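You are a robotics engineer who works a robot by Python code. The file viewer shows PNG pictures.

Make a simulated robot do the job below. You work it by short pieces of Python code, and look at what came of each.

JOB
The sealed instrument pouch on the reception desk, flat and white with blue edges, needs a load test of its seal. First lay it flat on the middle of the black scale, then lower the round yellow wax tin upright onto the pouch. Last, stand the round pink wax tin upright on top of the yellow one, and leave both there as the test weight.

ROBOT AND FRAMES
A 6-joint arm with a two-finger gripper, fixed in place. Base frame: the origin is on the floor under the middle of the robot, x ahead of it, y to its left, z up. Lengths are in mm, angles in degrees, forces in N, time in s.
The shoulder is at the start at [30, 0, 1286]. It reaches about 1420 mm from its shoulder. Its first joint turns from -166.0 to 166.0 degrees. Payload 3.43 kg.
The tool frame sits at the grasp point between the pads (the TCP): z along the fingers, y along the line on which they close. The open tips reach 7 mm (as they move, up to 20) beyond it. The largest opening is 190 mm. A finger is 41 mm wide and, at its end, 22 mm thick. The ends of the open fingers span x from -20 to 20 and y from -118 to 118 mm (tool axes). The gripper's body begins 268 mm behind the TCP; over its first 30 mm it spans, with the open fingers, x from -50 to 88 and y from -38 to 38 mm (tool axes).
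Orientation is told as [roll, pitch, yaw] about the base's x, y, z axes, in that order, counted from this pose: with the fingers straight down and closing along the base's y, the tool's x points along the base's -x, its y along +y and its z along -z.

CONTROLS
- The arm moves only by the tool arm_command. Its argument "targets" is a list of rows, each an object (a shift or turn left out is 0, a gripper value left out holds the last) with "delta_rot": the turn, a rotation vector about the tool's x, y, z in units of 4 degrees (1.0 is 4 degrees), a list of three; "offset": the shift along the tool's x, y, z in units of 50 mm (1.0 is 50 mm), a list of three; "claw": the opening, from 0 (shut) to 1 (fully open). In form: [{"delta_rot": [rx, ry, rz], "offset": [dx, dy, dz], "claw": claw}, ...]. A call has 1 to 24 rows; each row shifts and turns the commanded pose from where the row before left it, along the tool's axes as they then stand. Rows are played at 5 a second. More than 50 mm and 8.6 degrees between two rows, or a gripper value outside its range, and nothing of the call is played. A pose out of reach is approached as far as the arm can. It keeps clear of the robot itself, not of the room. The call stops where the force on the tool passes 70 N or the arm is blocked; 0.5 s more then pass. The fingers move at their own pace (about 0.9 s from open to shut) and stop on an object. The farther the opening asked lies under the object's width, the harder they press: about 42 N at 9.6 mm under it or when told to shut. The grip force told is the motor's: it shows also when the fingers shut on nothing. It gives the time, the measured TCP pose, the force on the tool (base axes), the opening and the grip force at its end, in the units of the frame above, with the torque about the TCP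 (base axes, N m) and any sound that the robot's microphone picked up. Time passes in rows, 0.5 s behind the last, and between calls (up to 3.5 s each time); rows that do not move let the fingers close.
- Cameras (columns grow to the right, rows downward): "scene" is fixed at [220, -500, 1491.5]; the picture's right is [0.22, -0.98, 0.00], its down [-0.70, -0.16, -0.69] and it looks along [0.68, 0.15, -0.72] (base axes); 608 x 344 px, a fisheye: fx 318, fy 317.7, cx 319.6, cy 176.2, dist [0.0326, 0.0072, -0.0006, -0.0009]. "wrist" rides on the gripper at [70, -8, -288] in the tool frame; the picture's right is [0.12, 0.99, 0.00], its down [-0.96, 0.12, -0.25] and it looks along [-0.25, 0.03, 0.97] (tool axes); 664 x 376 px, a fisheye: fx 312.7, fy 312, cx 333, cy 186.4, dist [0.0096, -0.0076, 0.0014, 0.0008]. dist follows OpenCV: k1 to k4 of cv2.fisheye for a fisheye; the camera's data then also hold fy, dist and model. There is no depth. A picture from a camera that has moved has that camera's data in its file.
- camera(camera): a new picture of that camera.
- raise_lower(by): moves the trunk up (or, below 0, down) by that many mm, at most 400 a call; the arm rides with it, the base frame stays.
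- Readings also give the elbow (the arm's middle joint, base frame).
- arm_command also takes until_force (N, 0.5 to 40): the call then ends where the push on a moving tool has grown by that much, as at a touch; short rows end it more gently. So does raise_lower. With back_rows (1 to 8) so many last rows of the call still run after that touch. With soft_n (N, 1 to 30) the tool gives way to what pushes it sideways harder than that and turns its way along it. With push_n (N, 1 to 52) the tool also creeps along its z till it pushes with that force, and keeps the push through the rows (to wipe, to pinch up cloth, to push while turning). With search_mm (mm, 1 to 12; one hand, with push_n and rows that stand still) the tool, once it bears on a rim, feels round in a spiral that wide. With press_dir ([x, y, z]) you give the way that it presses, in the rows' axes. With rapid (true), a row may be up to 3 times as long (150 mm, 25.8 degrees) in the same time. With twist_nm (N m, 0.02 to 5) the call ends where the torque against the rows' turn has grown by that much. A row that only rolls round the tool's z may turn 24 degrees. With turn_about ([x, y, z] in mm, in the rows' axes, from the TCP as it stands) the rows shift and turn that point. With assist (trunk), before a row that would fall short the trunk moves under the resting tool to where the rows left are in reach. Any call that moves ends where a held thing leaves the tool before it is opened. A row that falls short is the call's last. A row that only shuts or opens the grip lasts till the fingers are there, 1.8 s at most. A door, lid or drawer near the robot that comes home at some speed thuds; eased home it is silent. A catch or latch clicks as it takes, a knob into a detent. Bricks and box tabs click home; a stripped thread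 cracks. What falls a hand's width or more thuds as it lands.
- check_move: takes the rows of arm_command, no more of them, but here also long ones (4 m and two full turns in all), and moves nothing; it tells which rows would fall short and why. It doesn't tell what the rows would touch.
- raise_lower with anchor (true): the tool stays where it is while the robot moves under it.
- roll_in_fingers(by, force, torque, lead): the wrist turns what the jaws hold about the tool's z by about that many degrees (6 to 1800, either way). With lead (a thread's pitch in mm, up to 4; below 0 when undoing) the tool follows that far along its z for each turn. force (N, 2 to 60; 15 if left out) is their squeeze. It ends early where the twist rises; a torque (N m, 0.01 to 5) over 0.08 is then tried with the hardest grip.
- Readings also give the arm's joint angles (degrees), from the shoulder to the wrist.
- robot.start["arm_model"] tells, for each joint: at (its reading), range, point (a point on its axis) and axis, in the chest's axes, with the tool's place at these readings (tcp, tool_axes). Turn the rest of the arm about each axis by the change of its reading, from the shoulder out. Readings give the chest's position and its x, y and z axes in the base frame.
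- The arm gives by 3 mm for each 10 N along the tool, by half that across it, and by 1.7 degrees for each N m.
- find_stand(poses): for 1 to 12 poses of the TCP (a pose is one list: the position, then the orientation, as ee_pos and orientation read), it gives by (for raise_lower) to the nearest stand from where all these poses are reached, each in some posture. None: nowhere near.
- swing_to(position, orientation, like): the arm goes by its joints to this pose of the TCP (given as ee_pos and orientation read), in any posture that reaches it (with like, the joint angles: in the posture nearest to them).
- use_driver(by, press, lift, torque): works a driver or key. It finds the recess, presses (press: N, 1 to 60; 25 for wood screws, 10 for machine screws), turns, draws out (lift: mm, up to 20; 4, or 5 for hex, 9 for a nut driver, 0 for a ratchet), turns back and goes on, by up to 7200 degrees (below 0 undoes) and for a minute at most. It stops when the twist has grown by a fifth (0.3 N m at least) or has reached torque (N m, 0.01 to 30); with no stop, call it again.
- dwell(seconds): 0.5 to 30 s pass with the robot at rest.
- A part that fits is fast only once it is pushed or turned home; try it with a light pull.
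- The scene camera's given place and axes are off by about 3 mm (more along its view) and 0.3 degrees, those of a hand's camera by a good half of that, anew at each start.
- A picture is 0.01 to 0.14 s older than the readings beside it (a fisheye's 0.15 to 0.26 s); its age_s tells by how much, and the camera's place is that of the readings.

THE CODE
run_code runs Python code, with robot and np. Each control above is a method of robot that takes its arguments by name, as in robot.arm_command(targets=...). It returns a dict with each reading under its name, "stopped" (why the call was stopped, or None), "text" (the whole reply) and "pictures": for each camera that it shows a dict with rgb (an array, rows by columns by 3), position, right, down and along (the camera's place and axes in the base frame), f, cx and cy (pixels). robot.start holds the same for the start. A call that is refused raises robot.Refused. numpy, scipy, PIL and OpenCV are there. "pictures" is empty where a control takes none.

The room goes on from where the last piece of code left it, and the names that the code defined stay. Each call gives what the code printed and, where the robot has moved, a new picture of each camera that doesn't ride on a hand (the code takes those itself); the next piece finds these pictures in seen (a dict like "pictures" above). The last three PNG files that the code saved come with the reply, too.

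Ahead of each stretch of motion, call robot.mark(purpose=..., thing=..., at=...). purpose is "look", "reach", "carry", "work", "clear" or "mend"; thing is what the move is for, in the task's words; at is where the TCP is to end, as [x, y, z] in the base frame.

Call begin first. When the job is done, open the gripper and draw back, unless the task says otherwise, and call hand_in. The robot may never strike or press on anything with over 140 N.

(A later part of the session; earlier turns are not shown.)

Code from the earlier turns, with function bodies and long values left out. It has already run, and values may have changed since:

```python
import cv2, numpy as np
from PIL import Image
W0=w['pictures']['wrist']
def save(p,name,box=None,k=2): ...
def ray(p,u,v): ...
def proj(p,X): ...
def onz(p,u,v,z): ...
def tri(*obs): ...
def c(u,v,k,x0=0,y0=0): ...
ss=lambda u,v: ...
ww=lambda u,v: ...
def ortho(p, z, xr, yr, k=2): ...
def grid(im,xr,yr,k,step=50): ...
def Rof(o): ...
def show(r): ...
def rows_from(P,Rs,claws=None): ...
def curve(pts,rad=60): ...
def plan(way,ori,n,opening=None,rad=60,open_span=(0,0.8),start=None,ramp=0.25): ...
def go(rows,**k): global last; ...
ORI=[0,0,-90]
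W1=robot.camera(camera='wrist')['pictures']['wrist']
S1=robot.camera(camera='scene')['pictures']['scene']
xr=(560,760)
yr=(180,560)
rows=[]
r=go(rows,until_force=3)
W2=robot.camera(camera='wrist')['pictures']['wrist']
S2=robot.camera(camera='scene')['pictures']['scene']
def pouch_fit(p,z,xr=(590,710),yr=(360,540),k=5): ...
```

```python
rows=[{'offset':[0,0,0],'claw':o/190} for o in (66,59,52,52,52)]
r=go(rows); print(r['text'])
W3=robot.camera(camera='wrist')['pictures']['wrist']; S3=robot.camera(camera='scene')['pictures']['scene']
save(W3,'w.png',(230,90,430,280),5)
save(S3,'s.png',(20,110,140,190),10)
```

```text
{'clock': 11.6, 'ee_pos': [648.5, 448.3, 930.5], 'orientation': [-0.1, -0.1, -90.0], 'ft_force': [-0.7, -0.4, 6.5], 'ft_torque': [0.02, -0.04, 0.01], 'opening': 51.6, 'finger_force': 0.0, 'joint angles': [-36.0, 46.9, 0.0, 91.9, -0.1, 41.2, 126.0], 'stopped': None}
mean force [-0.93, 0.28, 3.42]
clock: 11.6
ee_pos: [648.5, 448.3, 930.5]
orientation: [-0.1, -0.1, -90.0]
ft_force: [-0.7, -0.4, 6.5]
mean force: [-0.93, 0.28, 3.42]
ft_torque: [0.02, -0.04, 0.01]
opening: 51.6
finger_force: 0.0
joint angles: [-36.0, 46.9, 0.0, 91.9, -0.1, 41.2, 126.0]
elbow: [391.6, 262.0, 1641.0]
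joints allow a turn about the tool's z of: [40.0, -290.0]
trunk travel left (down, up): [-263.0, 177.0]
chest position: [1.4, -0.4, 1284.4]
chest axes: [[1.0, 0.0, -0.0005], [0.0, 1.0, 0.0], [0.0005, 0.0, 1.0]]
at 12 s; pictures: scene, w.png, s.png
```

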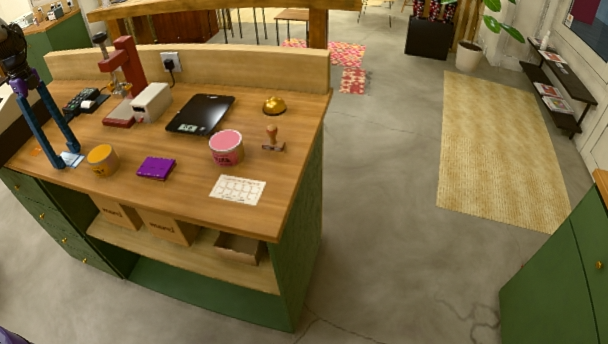

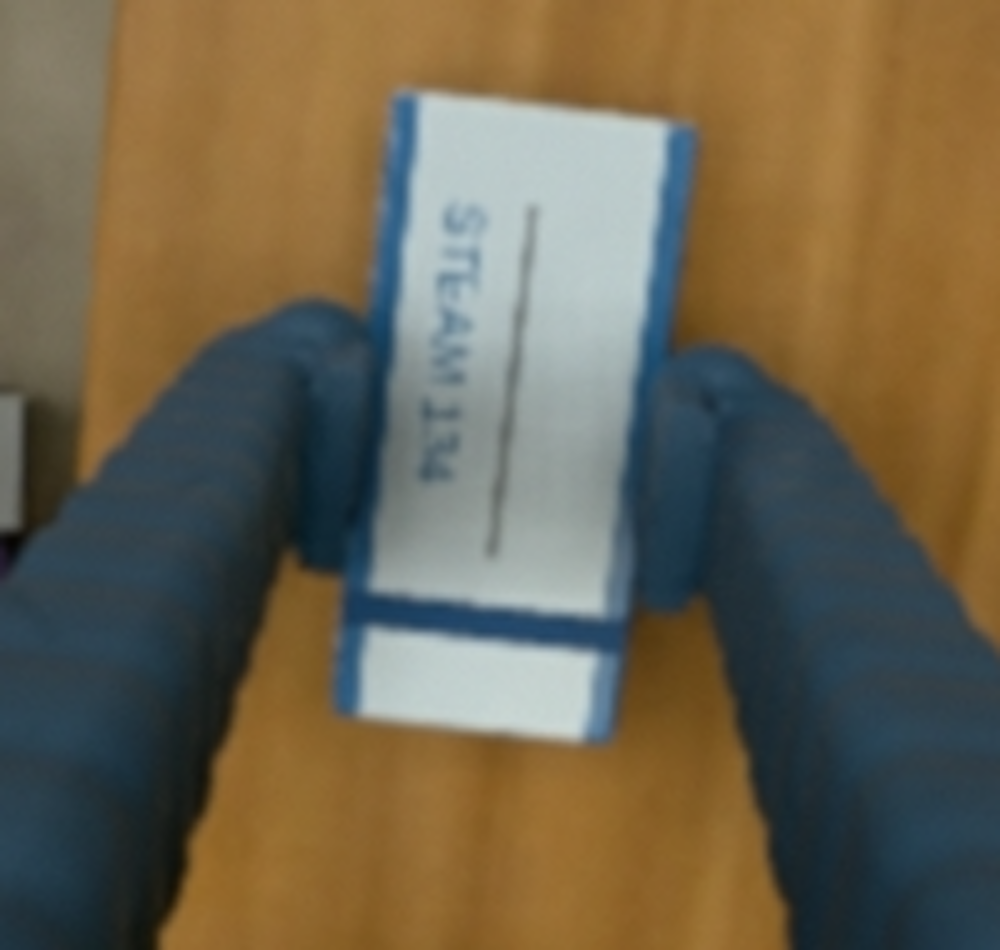

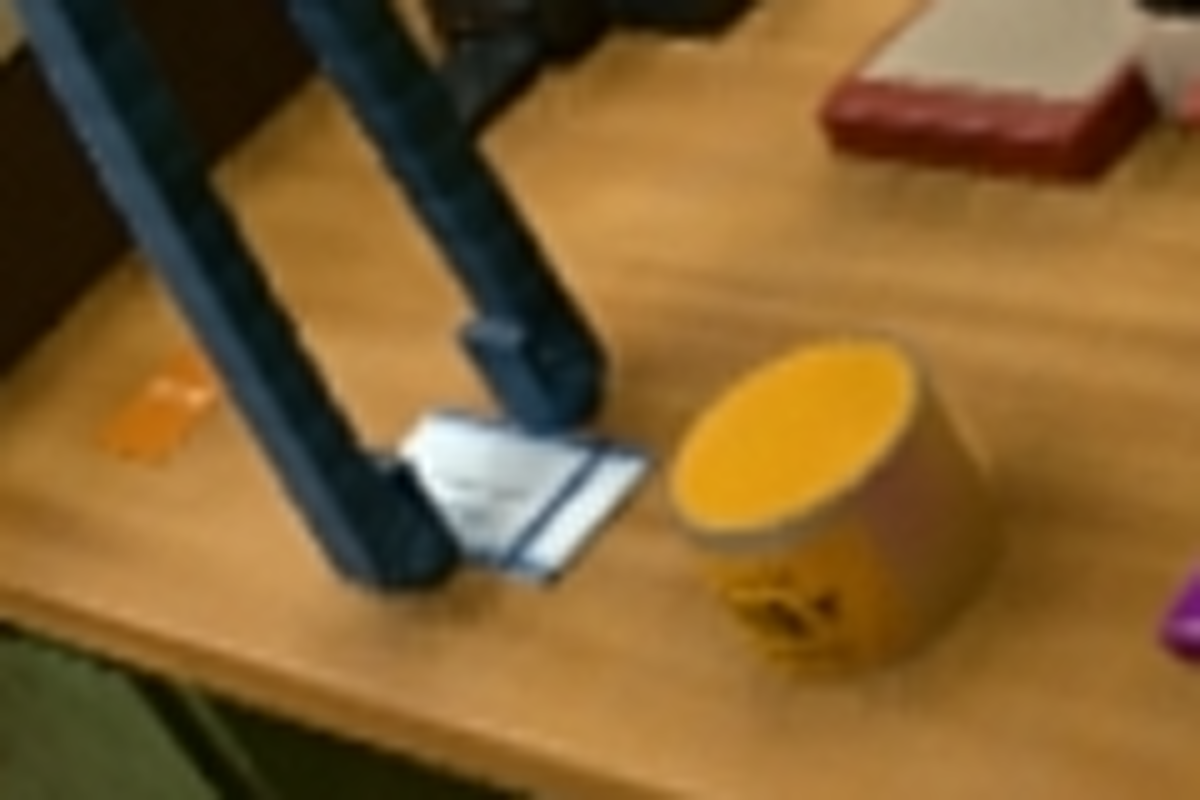

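```python
rows=[{'offset':[0,0,0],'claw':o/190} for o in (47,43,43,43)]
r=go(rows)
W4=robot.camera(camera='wrist')['pictures']['wrist']; S4=robot.camera(camera='scene')['pictures']['scene']
save(W4,'w.png',(230,90,430,280),5)
save(S4,'s.png',(20,110,140,190),10)
```

```text
{'clock': 13.0, 'ee_pos': [647.6, 449.6, 933.1], 'orientation': [0.0, 0.0, -89.9], 'ft_force': [-0.5, -0.4, 11.1], 'ft_torque': [0.0, 0.02, 0.0], 'opening': 43.5, 'finger_force': 1.6, 'joint angles': [-36.0, 46.7, 0.0, 92.0, 0.0, 41.2, 126.0], 'stopped': None}
mean force [-0.79, -0.14, 9.77]
at 13 s; pictures: scene, w.png, s.png
```

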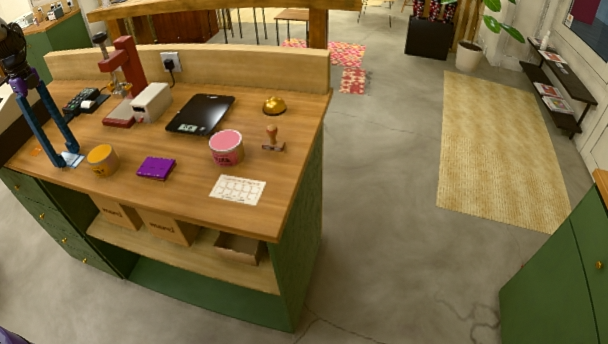

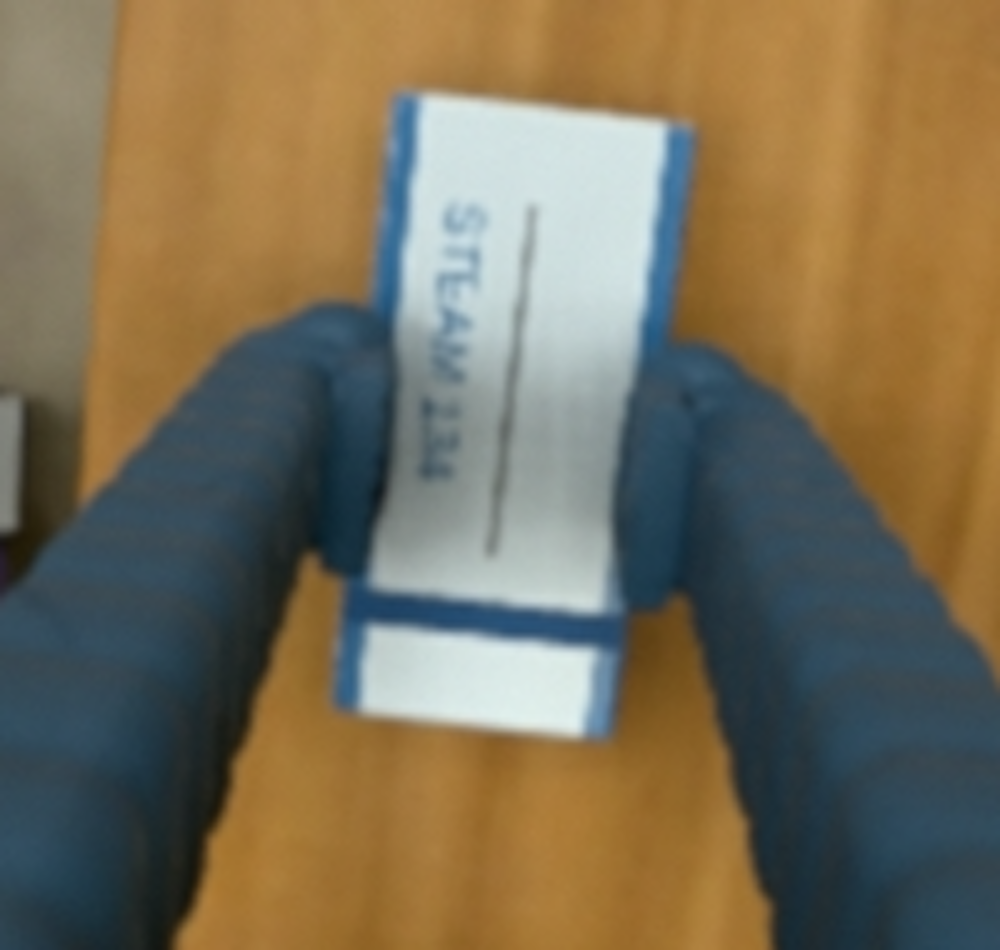

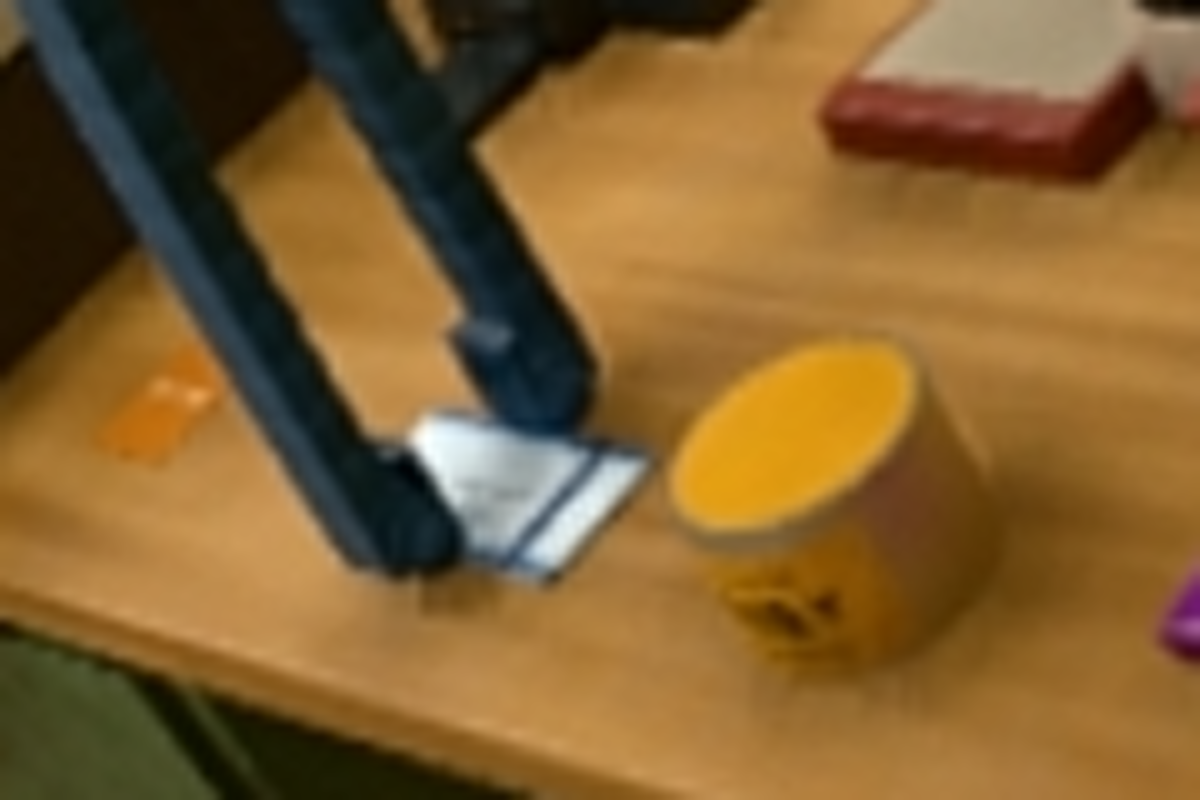

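```python
xr=(520,720);yr=(340,560)
Image.fromarray(grid(ortho(W4,912,xr,yr,5),xr,yr,5,20)).save('o1.png')
for p in (W1,W2,W3,W4):
    im=ortho(p,912,(520,600),(495,560),5).astype(float).mean(1); sc=im[:,0]-im[:,2]
    th=(sc[:60].mean()+sc[-60:].mean())/2; i=np.argmax(sc<th); print('edge',600-i/5,'pouch',pouch_fit(p,913),p['position'])
save(S4,'s.png',(0,150,120,220),10)
save(S1,'s2.png',(25,105,95,165),14)
```

```text
edge 557.8 pouch [6.4652e+02 4.5290e+02 6.0830e+01 1.3208e+02 9.0000e-02] [ 639.8  520.3 1289.6]
edge 557.8 pouch [ 6.4673e+02  4.5329e+02  5.9520e+01  1.3186e+02 -1.3000e-01] [ 637.9  521.1 1216.6]
edge 558.8 pouch [649.39 452.87  86.49 120.43  -4.04] [ 640.2  519.9 1218.6]
edge 558.0 pouch [649.08 452.05  91.51 119.83  -7.05] [ 639.   519.3 1221.8]
at 13 s; pictures: o1.png, s.png, s2.png
```

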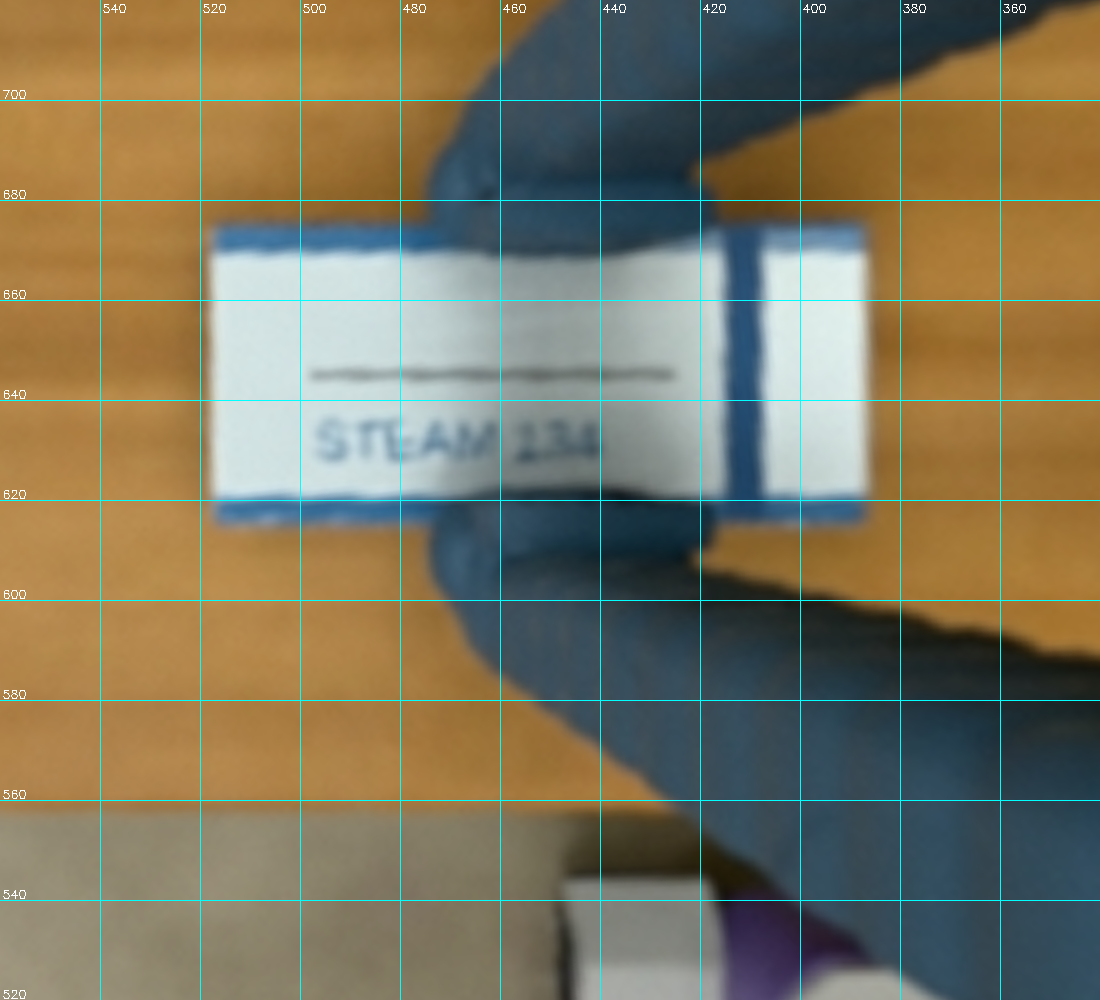

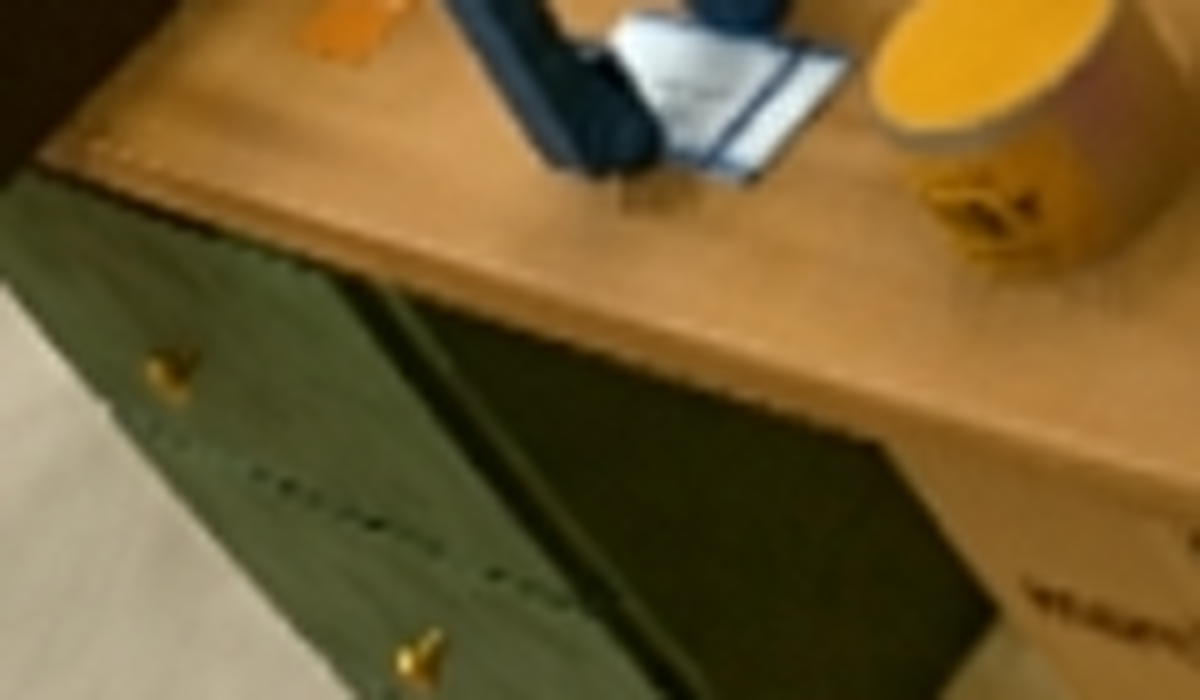

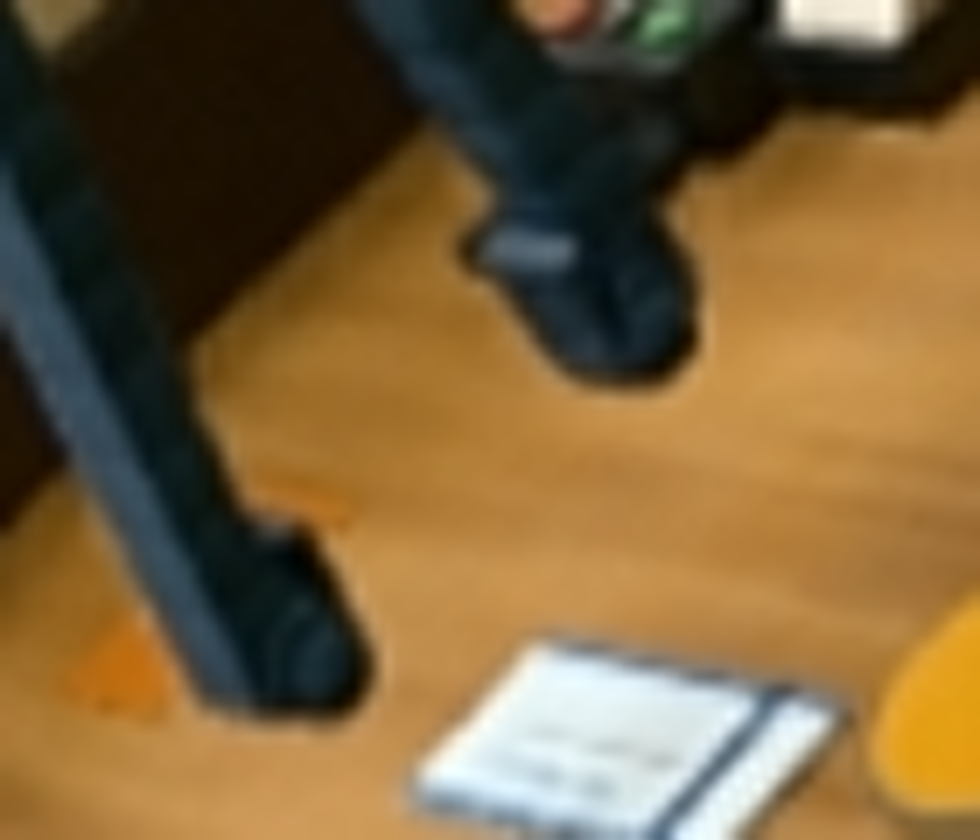

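```python
robot.mark(purpose='work',thing='instrument pouch',at=[582,449,932])
st={'ee_pos':[648.5,449,932],'orientation':[0,0,-90],'opening':43}
rows=plan([[582,449,932]],[0,0,0],18,start=st,ramp=0.2)
r=go(rows)
W5=robot.camera(camera='wrist')['pictures']['wrist']; S5=robot.camera(camera='scene')['pictures']['scene']
save(W5,'w.png',(230,90,430,280),5)
save(S5,'s.png',(0,110,140,210),8)
xr=(490,680);yr=(360,540)
Image.fromarray(grid(ortho(W5,912,xr,yr,5),xr,yr,5,20)).save('o1.png')
```

```text
max step 4.6 6.2
{'clock': 16.9, 'ee_pos': [583.6, 448.2, 935.1], 'orientation': [0.5, -0.3, -0.2], 'ft_force': [0.9, -0.2, 13.8], 'ft_torque': [-0.01, -0.07, -0.14], 'opening': 43.0, 'finger_force': 0.9, 'joint angles': [-39.0, 42.7, 0.0, 101.6, 0.1, 35.2, 39.1], 'stopped': None}
at 17 s; pictures: scene, w.png, s.png, o1.png
```

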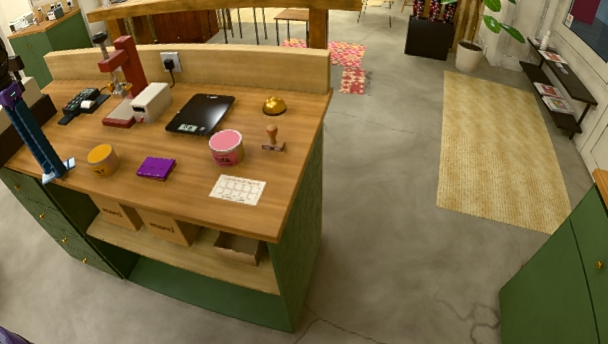

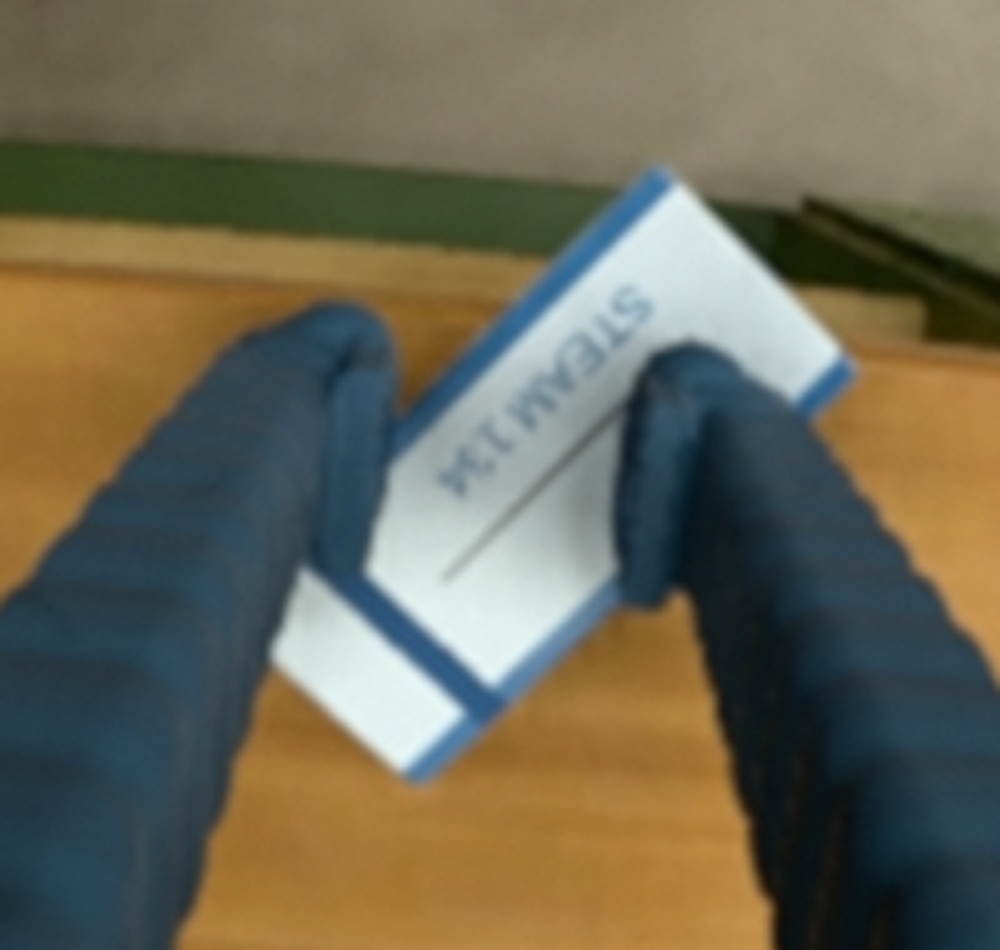

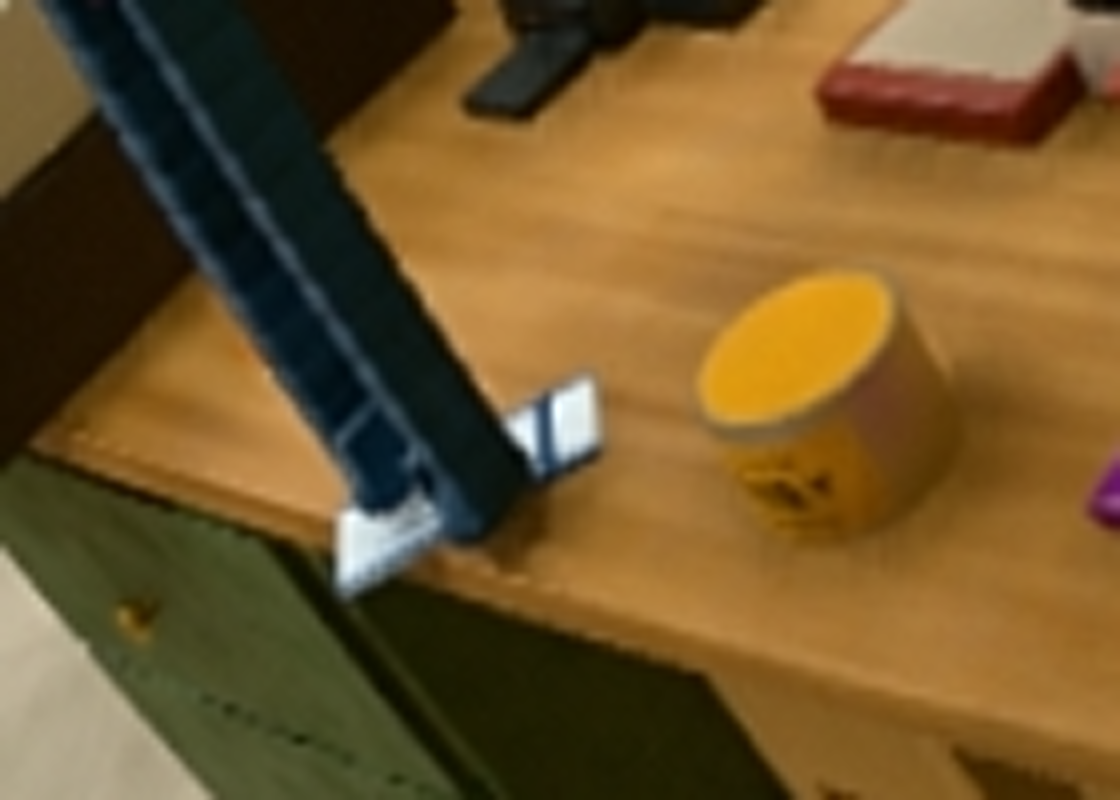

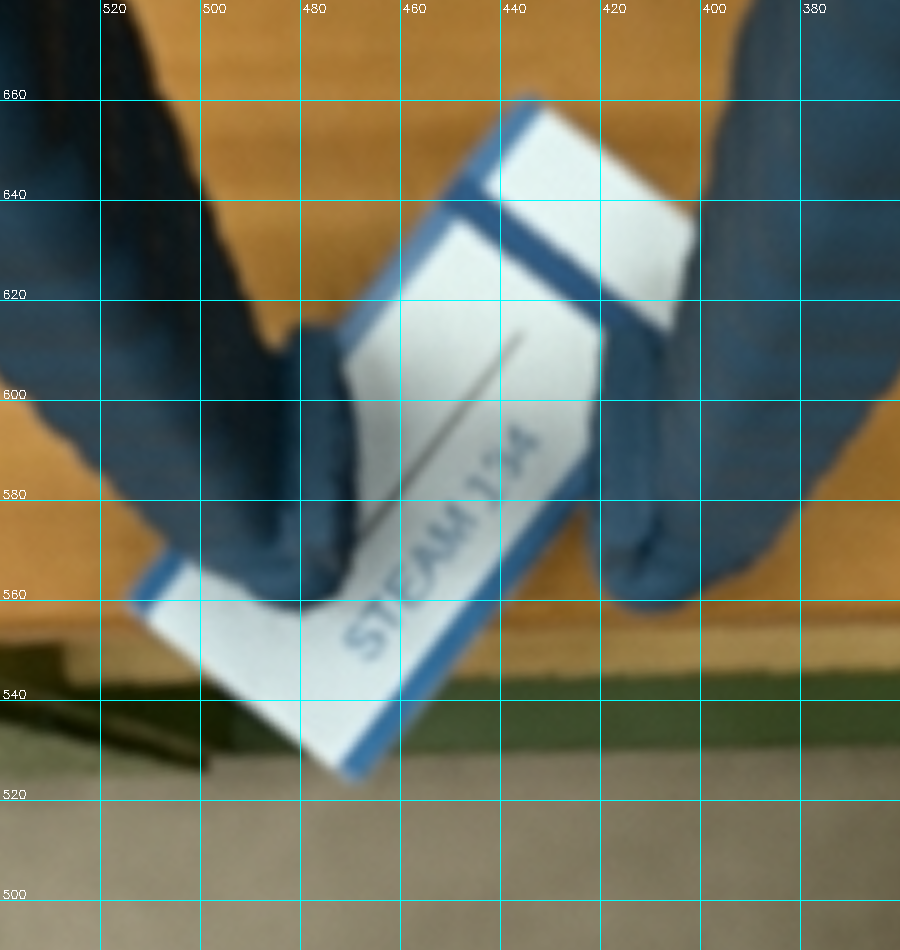

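```python
robot.mark(purpose='work',thing='instrument pouch',at=[574,518,934])
st={'ee_pos':[583,448,932],'orientation':[0,0,0],'opening':43}
rows=plan([[574,518,932]],[0,0,40],12,start=st,ramp=0.2)
r=go(rows)
W6=robot.camera(camera='wrist')['pictures']['wrist']; S6=robot.camera(camera='scene')['pictures']['scene']
save(W6,'w.png',(230,90,430,280),5)
save(S6,'s.png',(0,110,140,210),8)
xr=(490,680);yr=(430,610)
Image.fromarray(grid(ortho(W6,913,xr,yr,5),xr,yr,5,20)).save('o1.png')
```

```text
max step 7.3 4.1
{'clock': 19.6, 'ee_pos': [573.2, 515.9, 934.8], 'orientation': [0.0, -0.1, 39.8], 'ft_force': [1.7, -2.3, 10.0], 'ft_torque': [0.02, 0.0, -0.07], 'opening': 43.0, 'finger_force': 0.0, 'joint angles': [-43.7, 45.5, 0.0, 94.8, 0.0, 39.6, 3.8], 'stopped': None}
at 20 s; pictures: scene, w.png, s.png, o1.png
```

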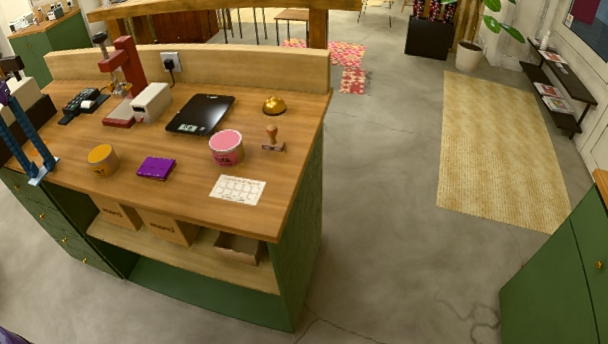

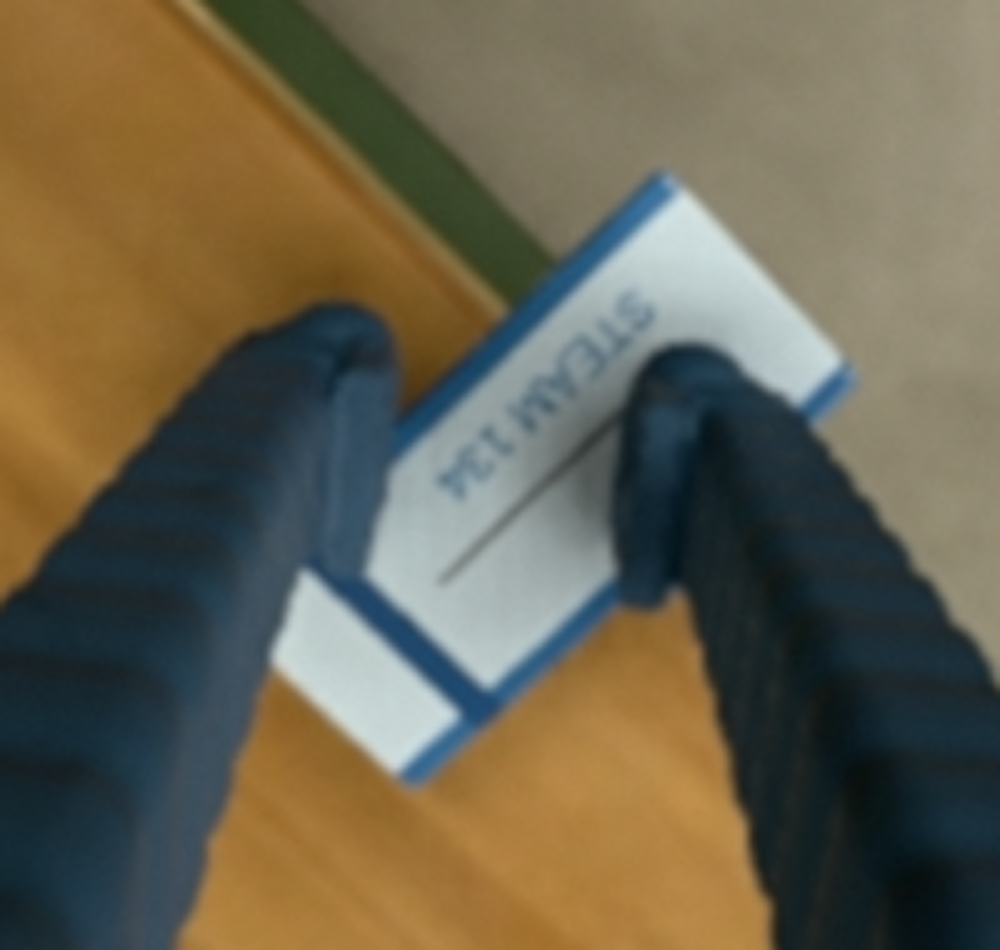

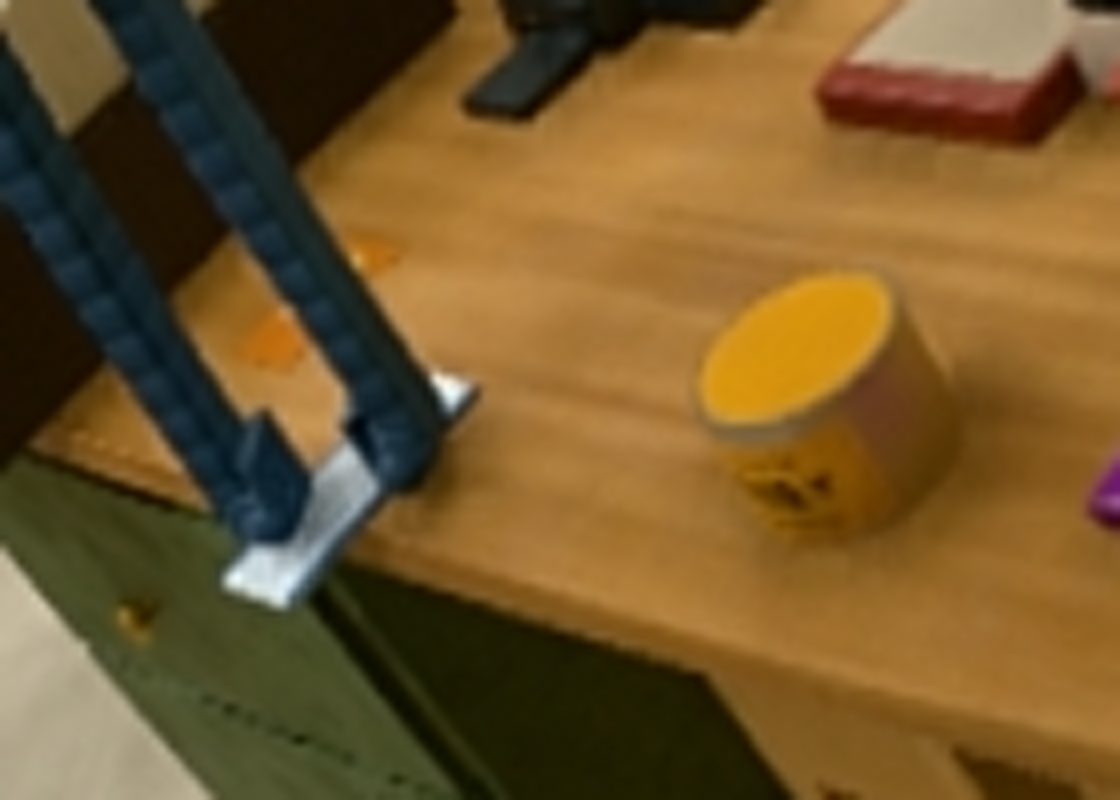

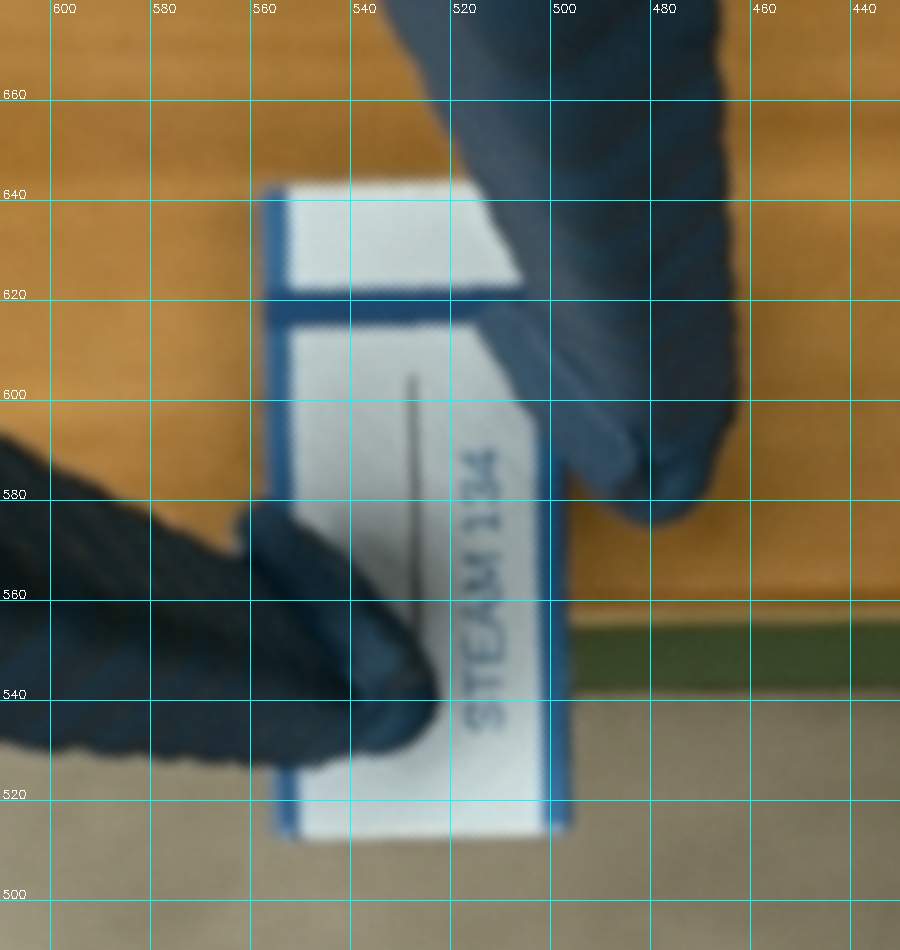

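```python
robot.mark(purpose='reach',thing='instrument pouch',at=[537,530,918])
st={'ee_pos':[573.5,517,932],'orientation':[0,0,40],'opening':43}
rows=[{'offset':[0,0,-3/50]},{'offset':[0,0,-5/50]}]
st['ee_pos'][2]=940
rows+=plan([[571,518,946],[537,530,943]],[0,0,1],7,start=st,opening=80,rad=10,open_span=(0,0.85),ramp=0.2)
r=go(rows)
W7=robot.camera(camera='wrist')['pictures']['wrist']; S7=robot.camera(camera='scene')['pictures']['scene']
save(S7,'s.png',(0,110,140,210),8)
xr=(490,680);yr=(430,610)
Image.fromarray(grid(ortho(W7,913,xr,yr,5),xr,yr,5,20)).save('o1.png'); print(W7['position'])
```

```text
max step 7.2 6.8
{'clock': 21.8, 'ee_pos': [536.0, 531.8, 941.8], 'orientation': [-0.2, -0.3, 1.0], 'ft_force': [-0.2, 0.7, 0.2], 'ft_torque': [0.02, -0.03, 0.02], 'opening': 80.0, 'finger_force': 0.1, 'joint angles': [-46.6, 44.0, 0.0, 97.1, -0.5, 38.8, 46.0], 'stopped': None}
[ 465.3  524.  1228.1]
at 22 s; pictures: scene, s.png, o1.png
```

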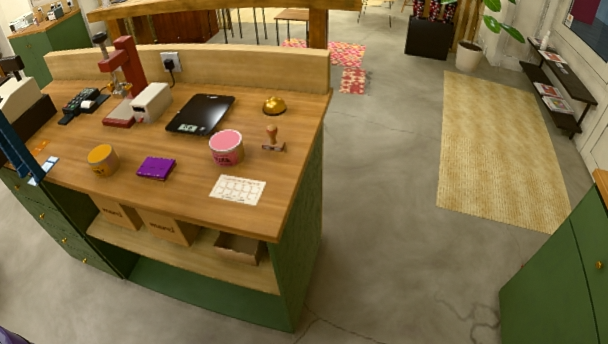

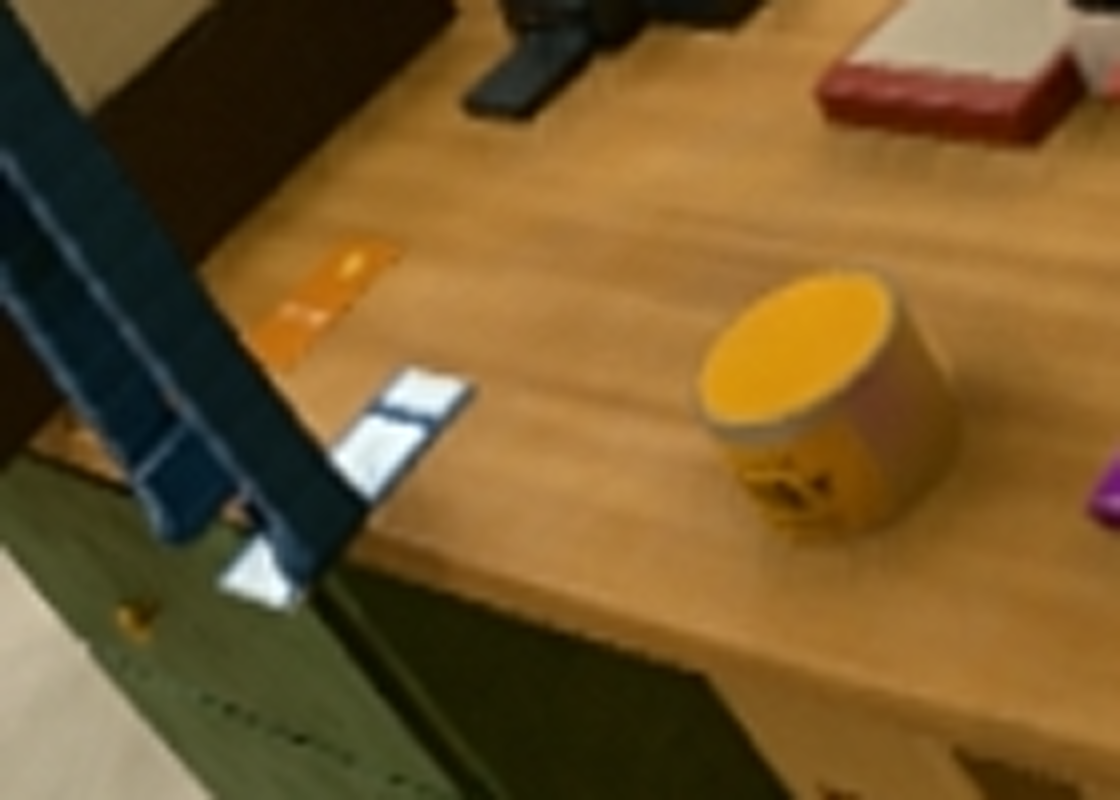

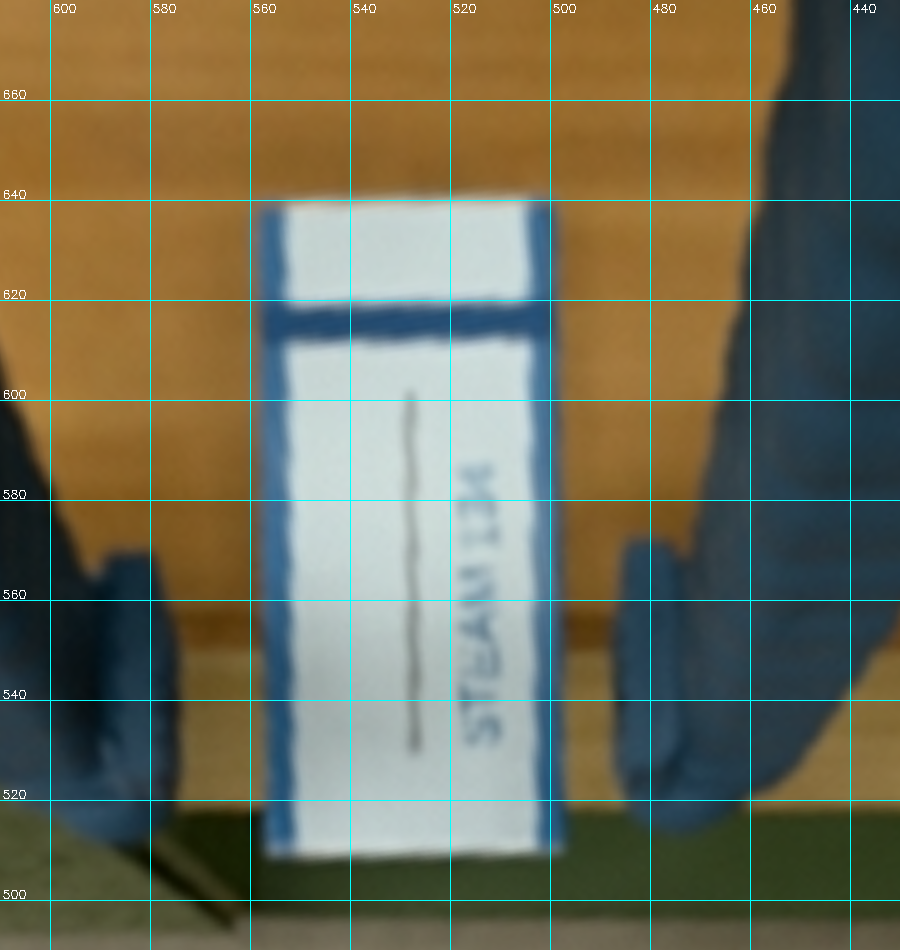

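```python
st={'ee_pos':[536,531.5,942],'orientation':[0,0,1],'opening':80}
rows=plan([[536.5,528.8,932],[536.5,528.8,918]],[0,0,0.8],6,start=st,rad=5)
r=go(rows,until_force=4)
if r['stopped'] is None:
    r=go([{'claw':o/190} for o in (70,62,57,51,51)])
W8=robot.camera(camera='wrist')['pictures']['wrist']; S8=robot.camera(camera='scene')['pictures']['scene']
save(S8,'s.png',(0,110,140,210),8)
Image.fromarray(grid(ortho(W8,913,xr,yr,5),xr,yr,5,20)).save('o1.png'); print(W8['position'])
```

```text
max step 5.2 0.0
{'clock': 23.6, 'ee_pos': [536.8, 529.8, 922.0], 'orientation': [-0.3, -0.2, 1.0], 'ft_force': [-2.1, 1.3, -0.4], 'ft_torque': [0.0, 0.0, -0.03], 'opening': 79.5, 'finger_force': 0.1, 'joint angles': [-46.5, 45.3, 0.0, 97.7, -0.6, 37.0, 46.0], 'stopped': "stopped in row 6: the force on the tool changed by as much as was asked; the commanded pose now lies on the row's line, as far along as the tool got"}
[ 465.4  521.6 1209.1]
at 24 s; pictures: scene, s.png, o1.png
```

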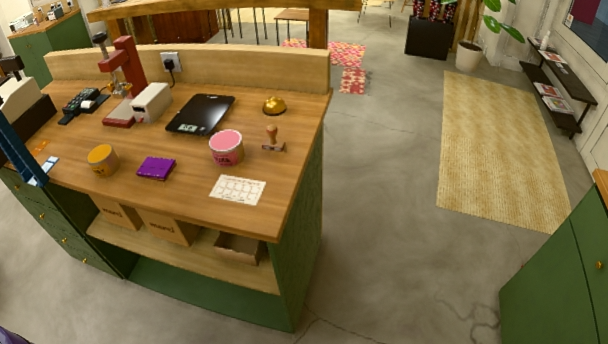

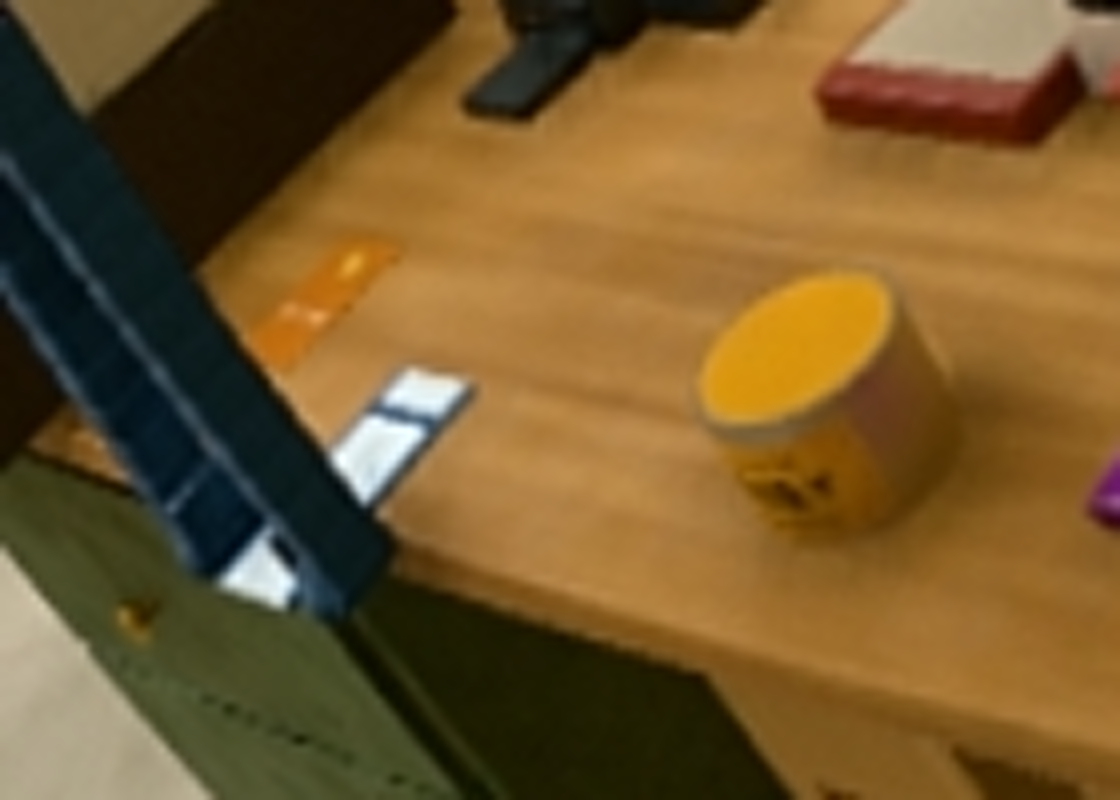

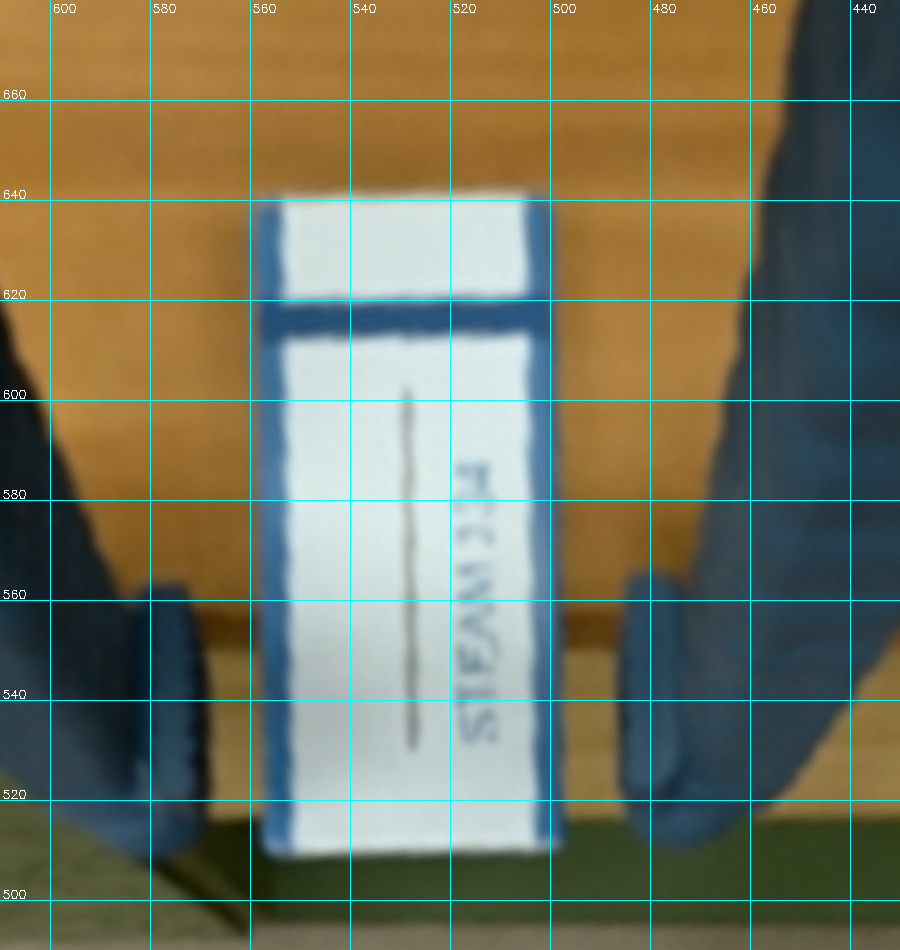

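```python
rows=[{'offset':[2/50,0,0.5/50],'claw':76/190},{'offset':[1/50,0,2/50],'claw':72/190},{'offset':[0,0,2/50],'claw':68/190},{'claw':64/190},{'claw':59/190},{'claw':52/190},{'claw':52/190}]
r=go(rows)
W8=robot.camera(camera='wrist')['pictures']['wrist']; S8=robot.camera(camera='scene')['pictures']['scene']
save(S8,'s.png',(0,110,140,210),8)
Image.fromarray(grid(ortho(W8,913,xr,yr,5),xr,yr,5,20)).save('o1.png'); print(W8['position'])
```

```text
{'clock': 25.4, 'ee_pos': [534.2, 528.9, 916.9], 'orientation': [0.1, 0.1, 0.9], 'ft_force': [-0.4, -0.8, -0.2], 'ft_torque': [0.03, 0.01, 0.05], 'opening': 60.2, 'finger_force': 24.8, 'joint angles': [-46.4, 45.5, 0.0, 98.1, 0.2, 36.4, 45.4], 'stopped': None}
mean force [0.04, 0.04, -0.12]
[ 464.4  518.9 1204.6]
at 25 s; pictures: scene, s.png, o1.png
```

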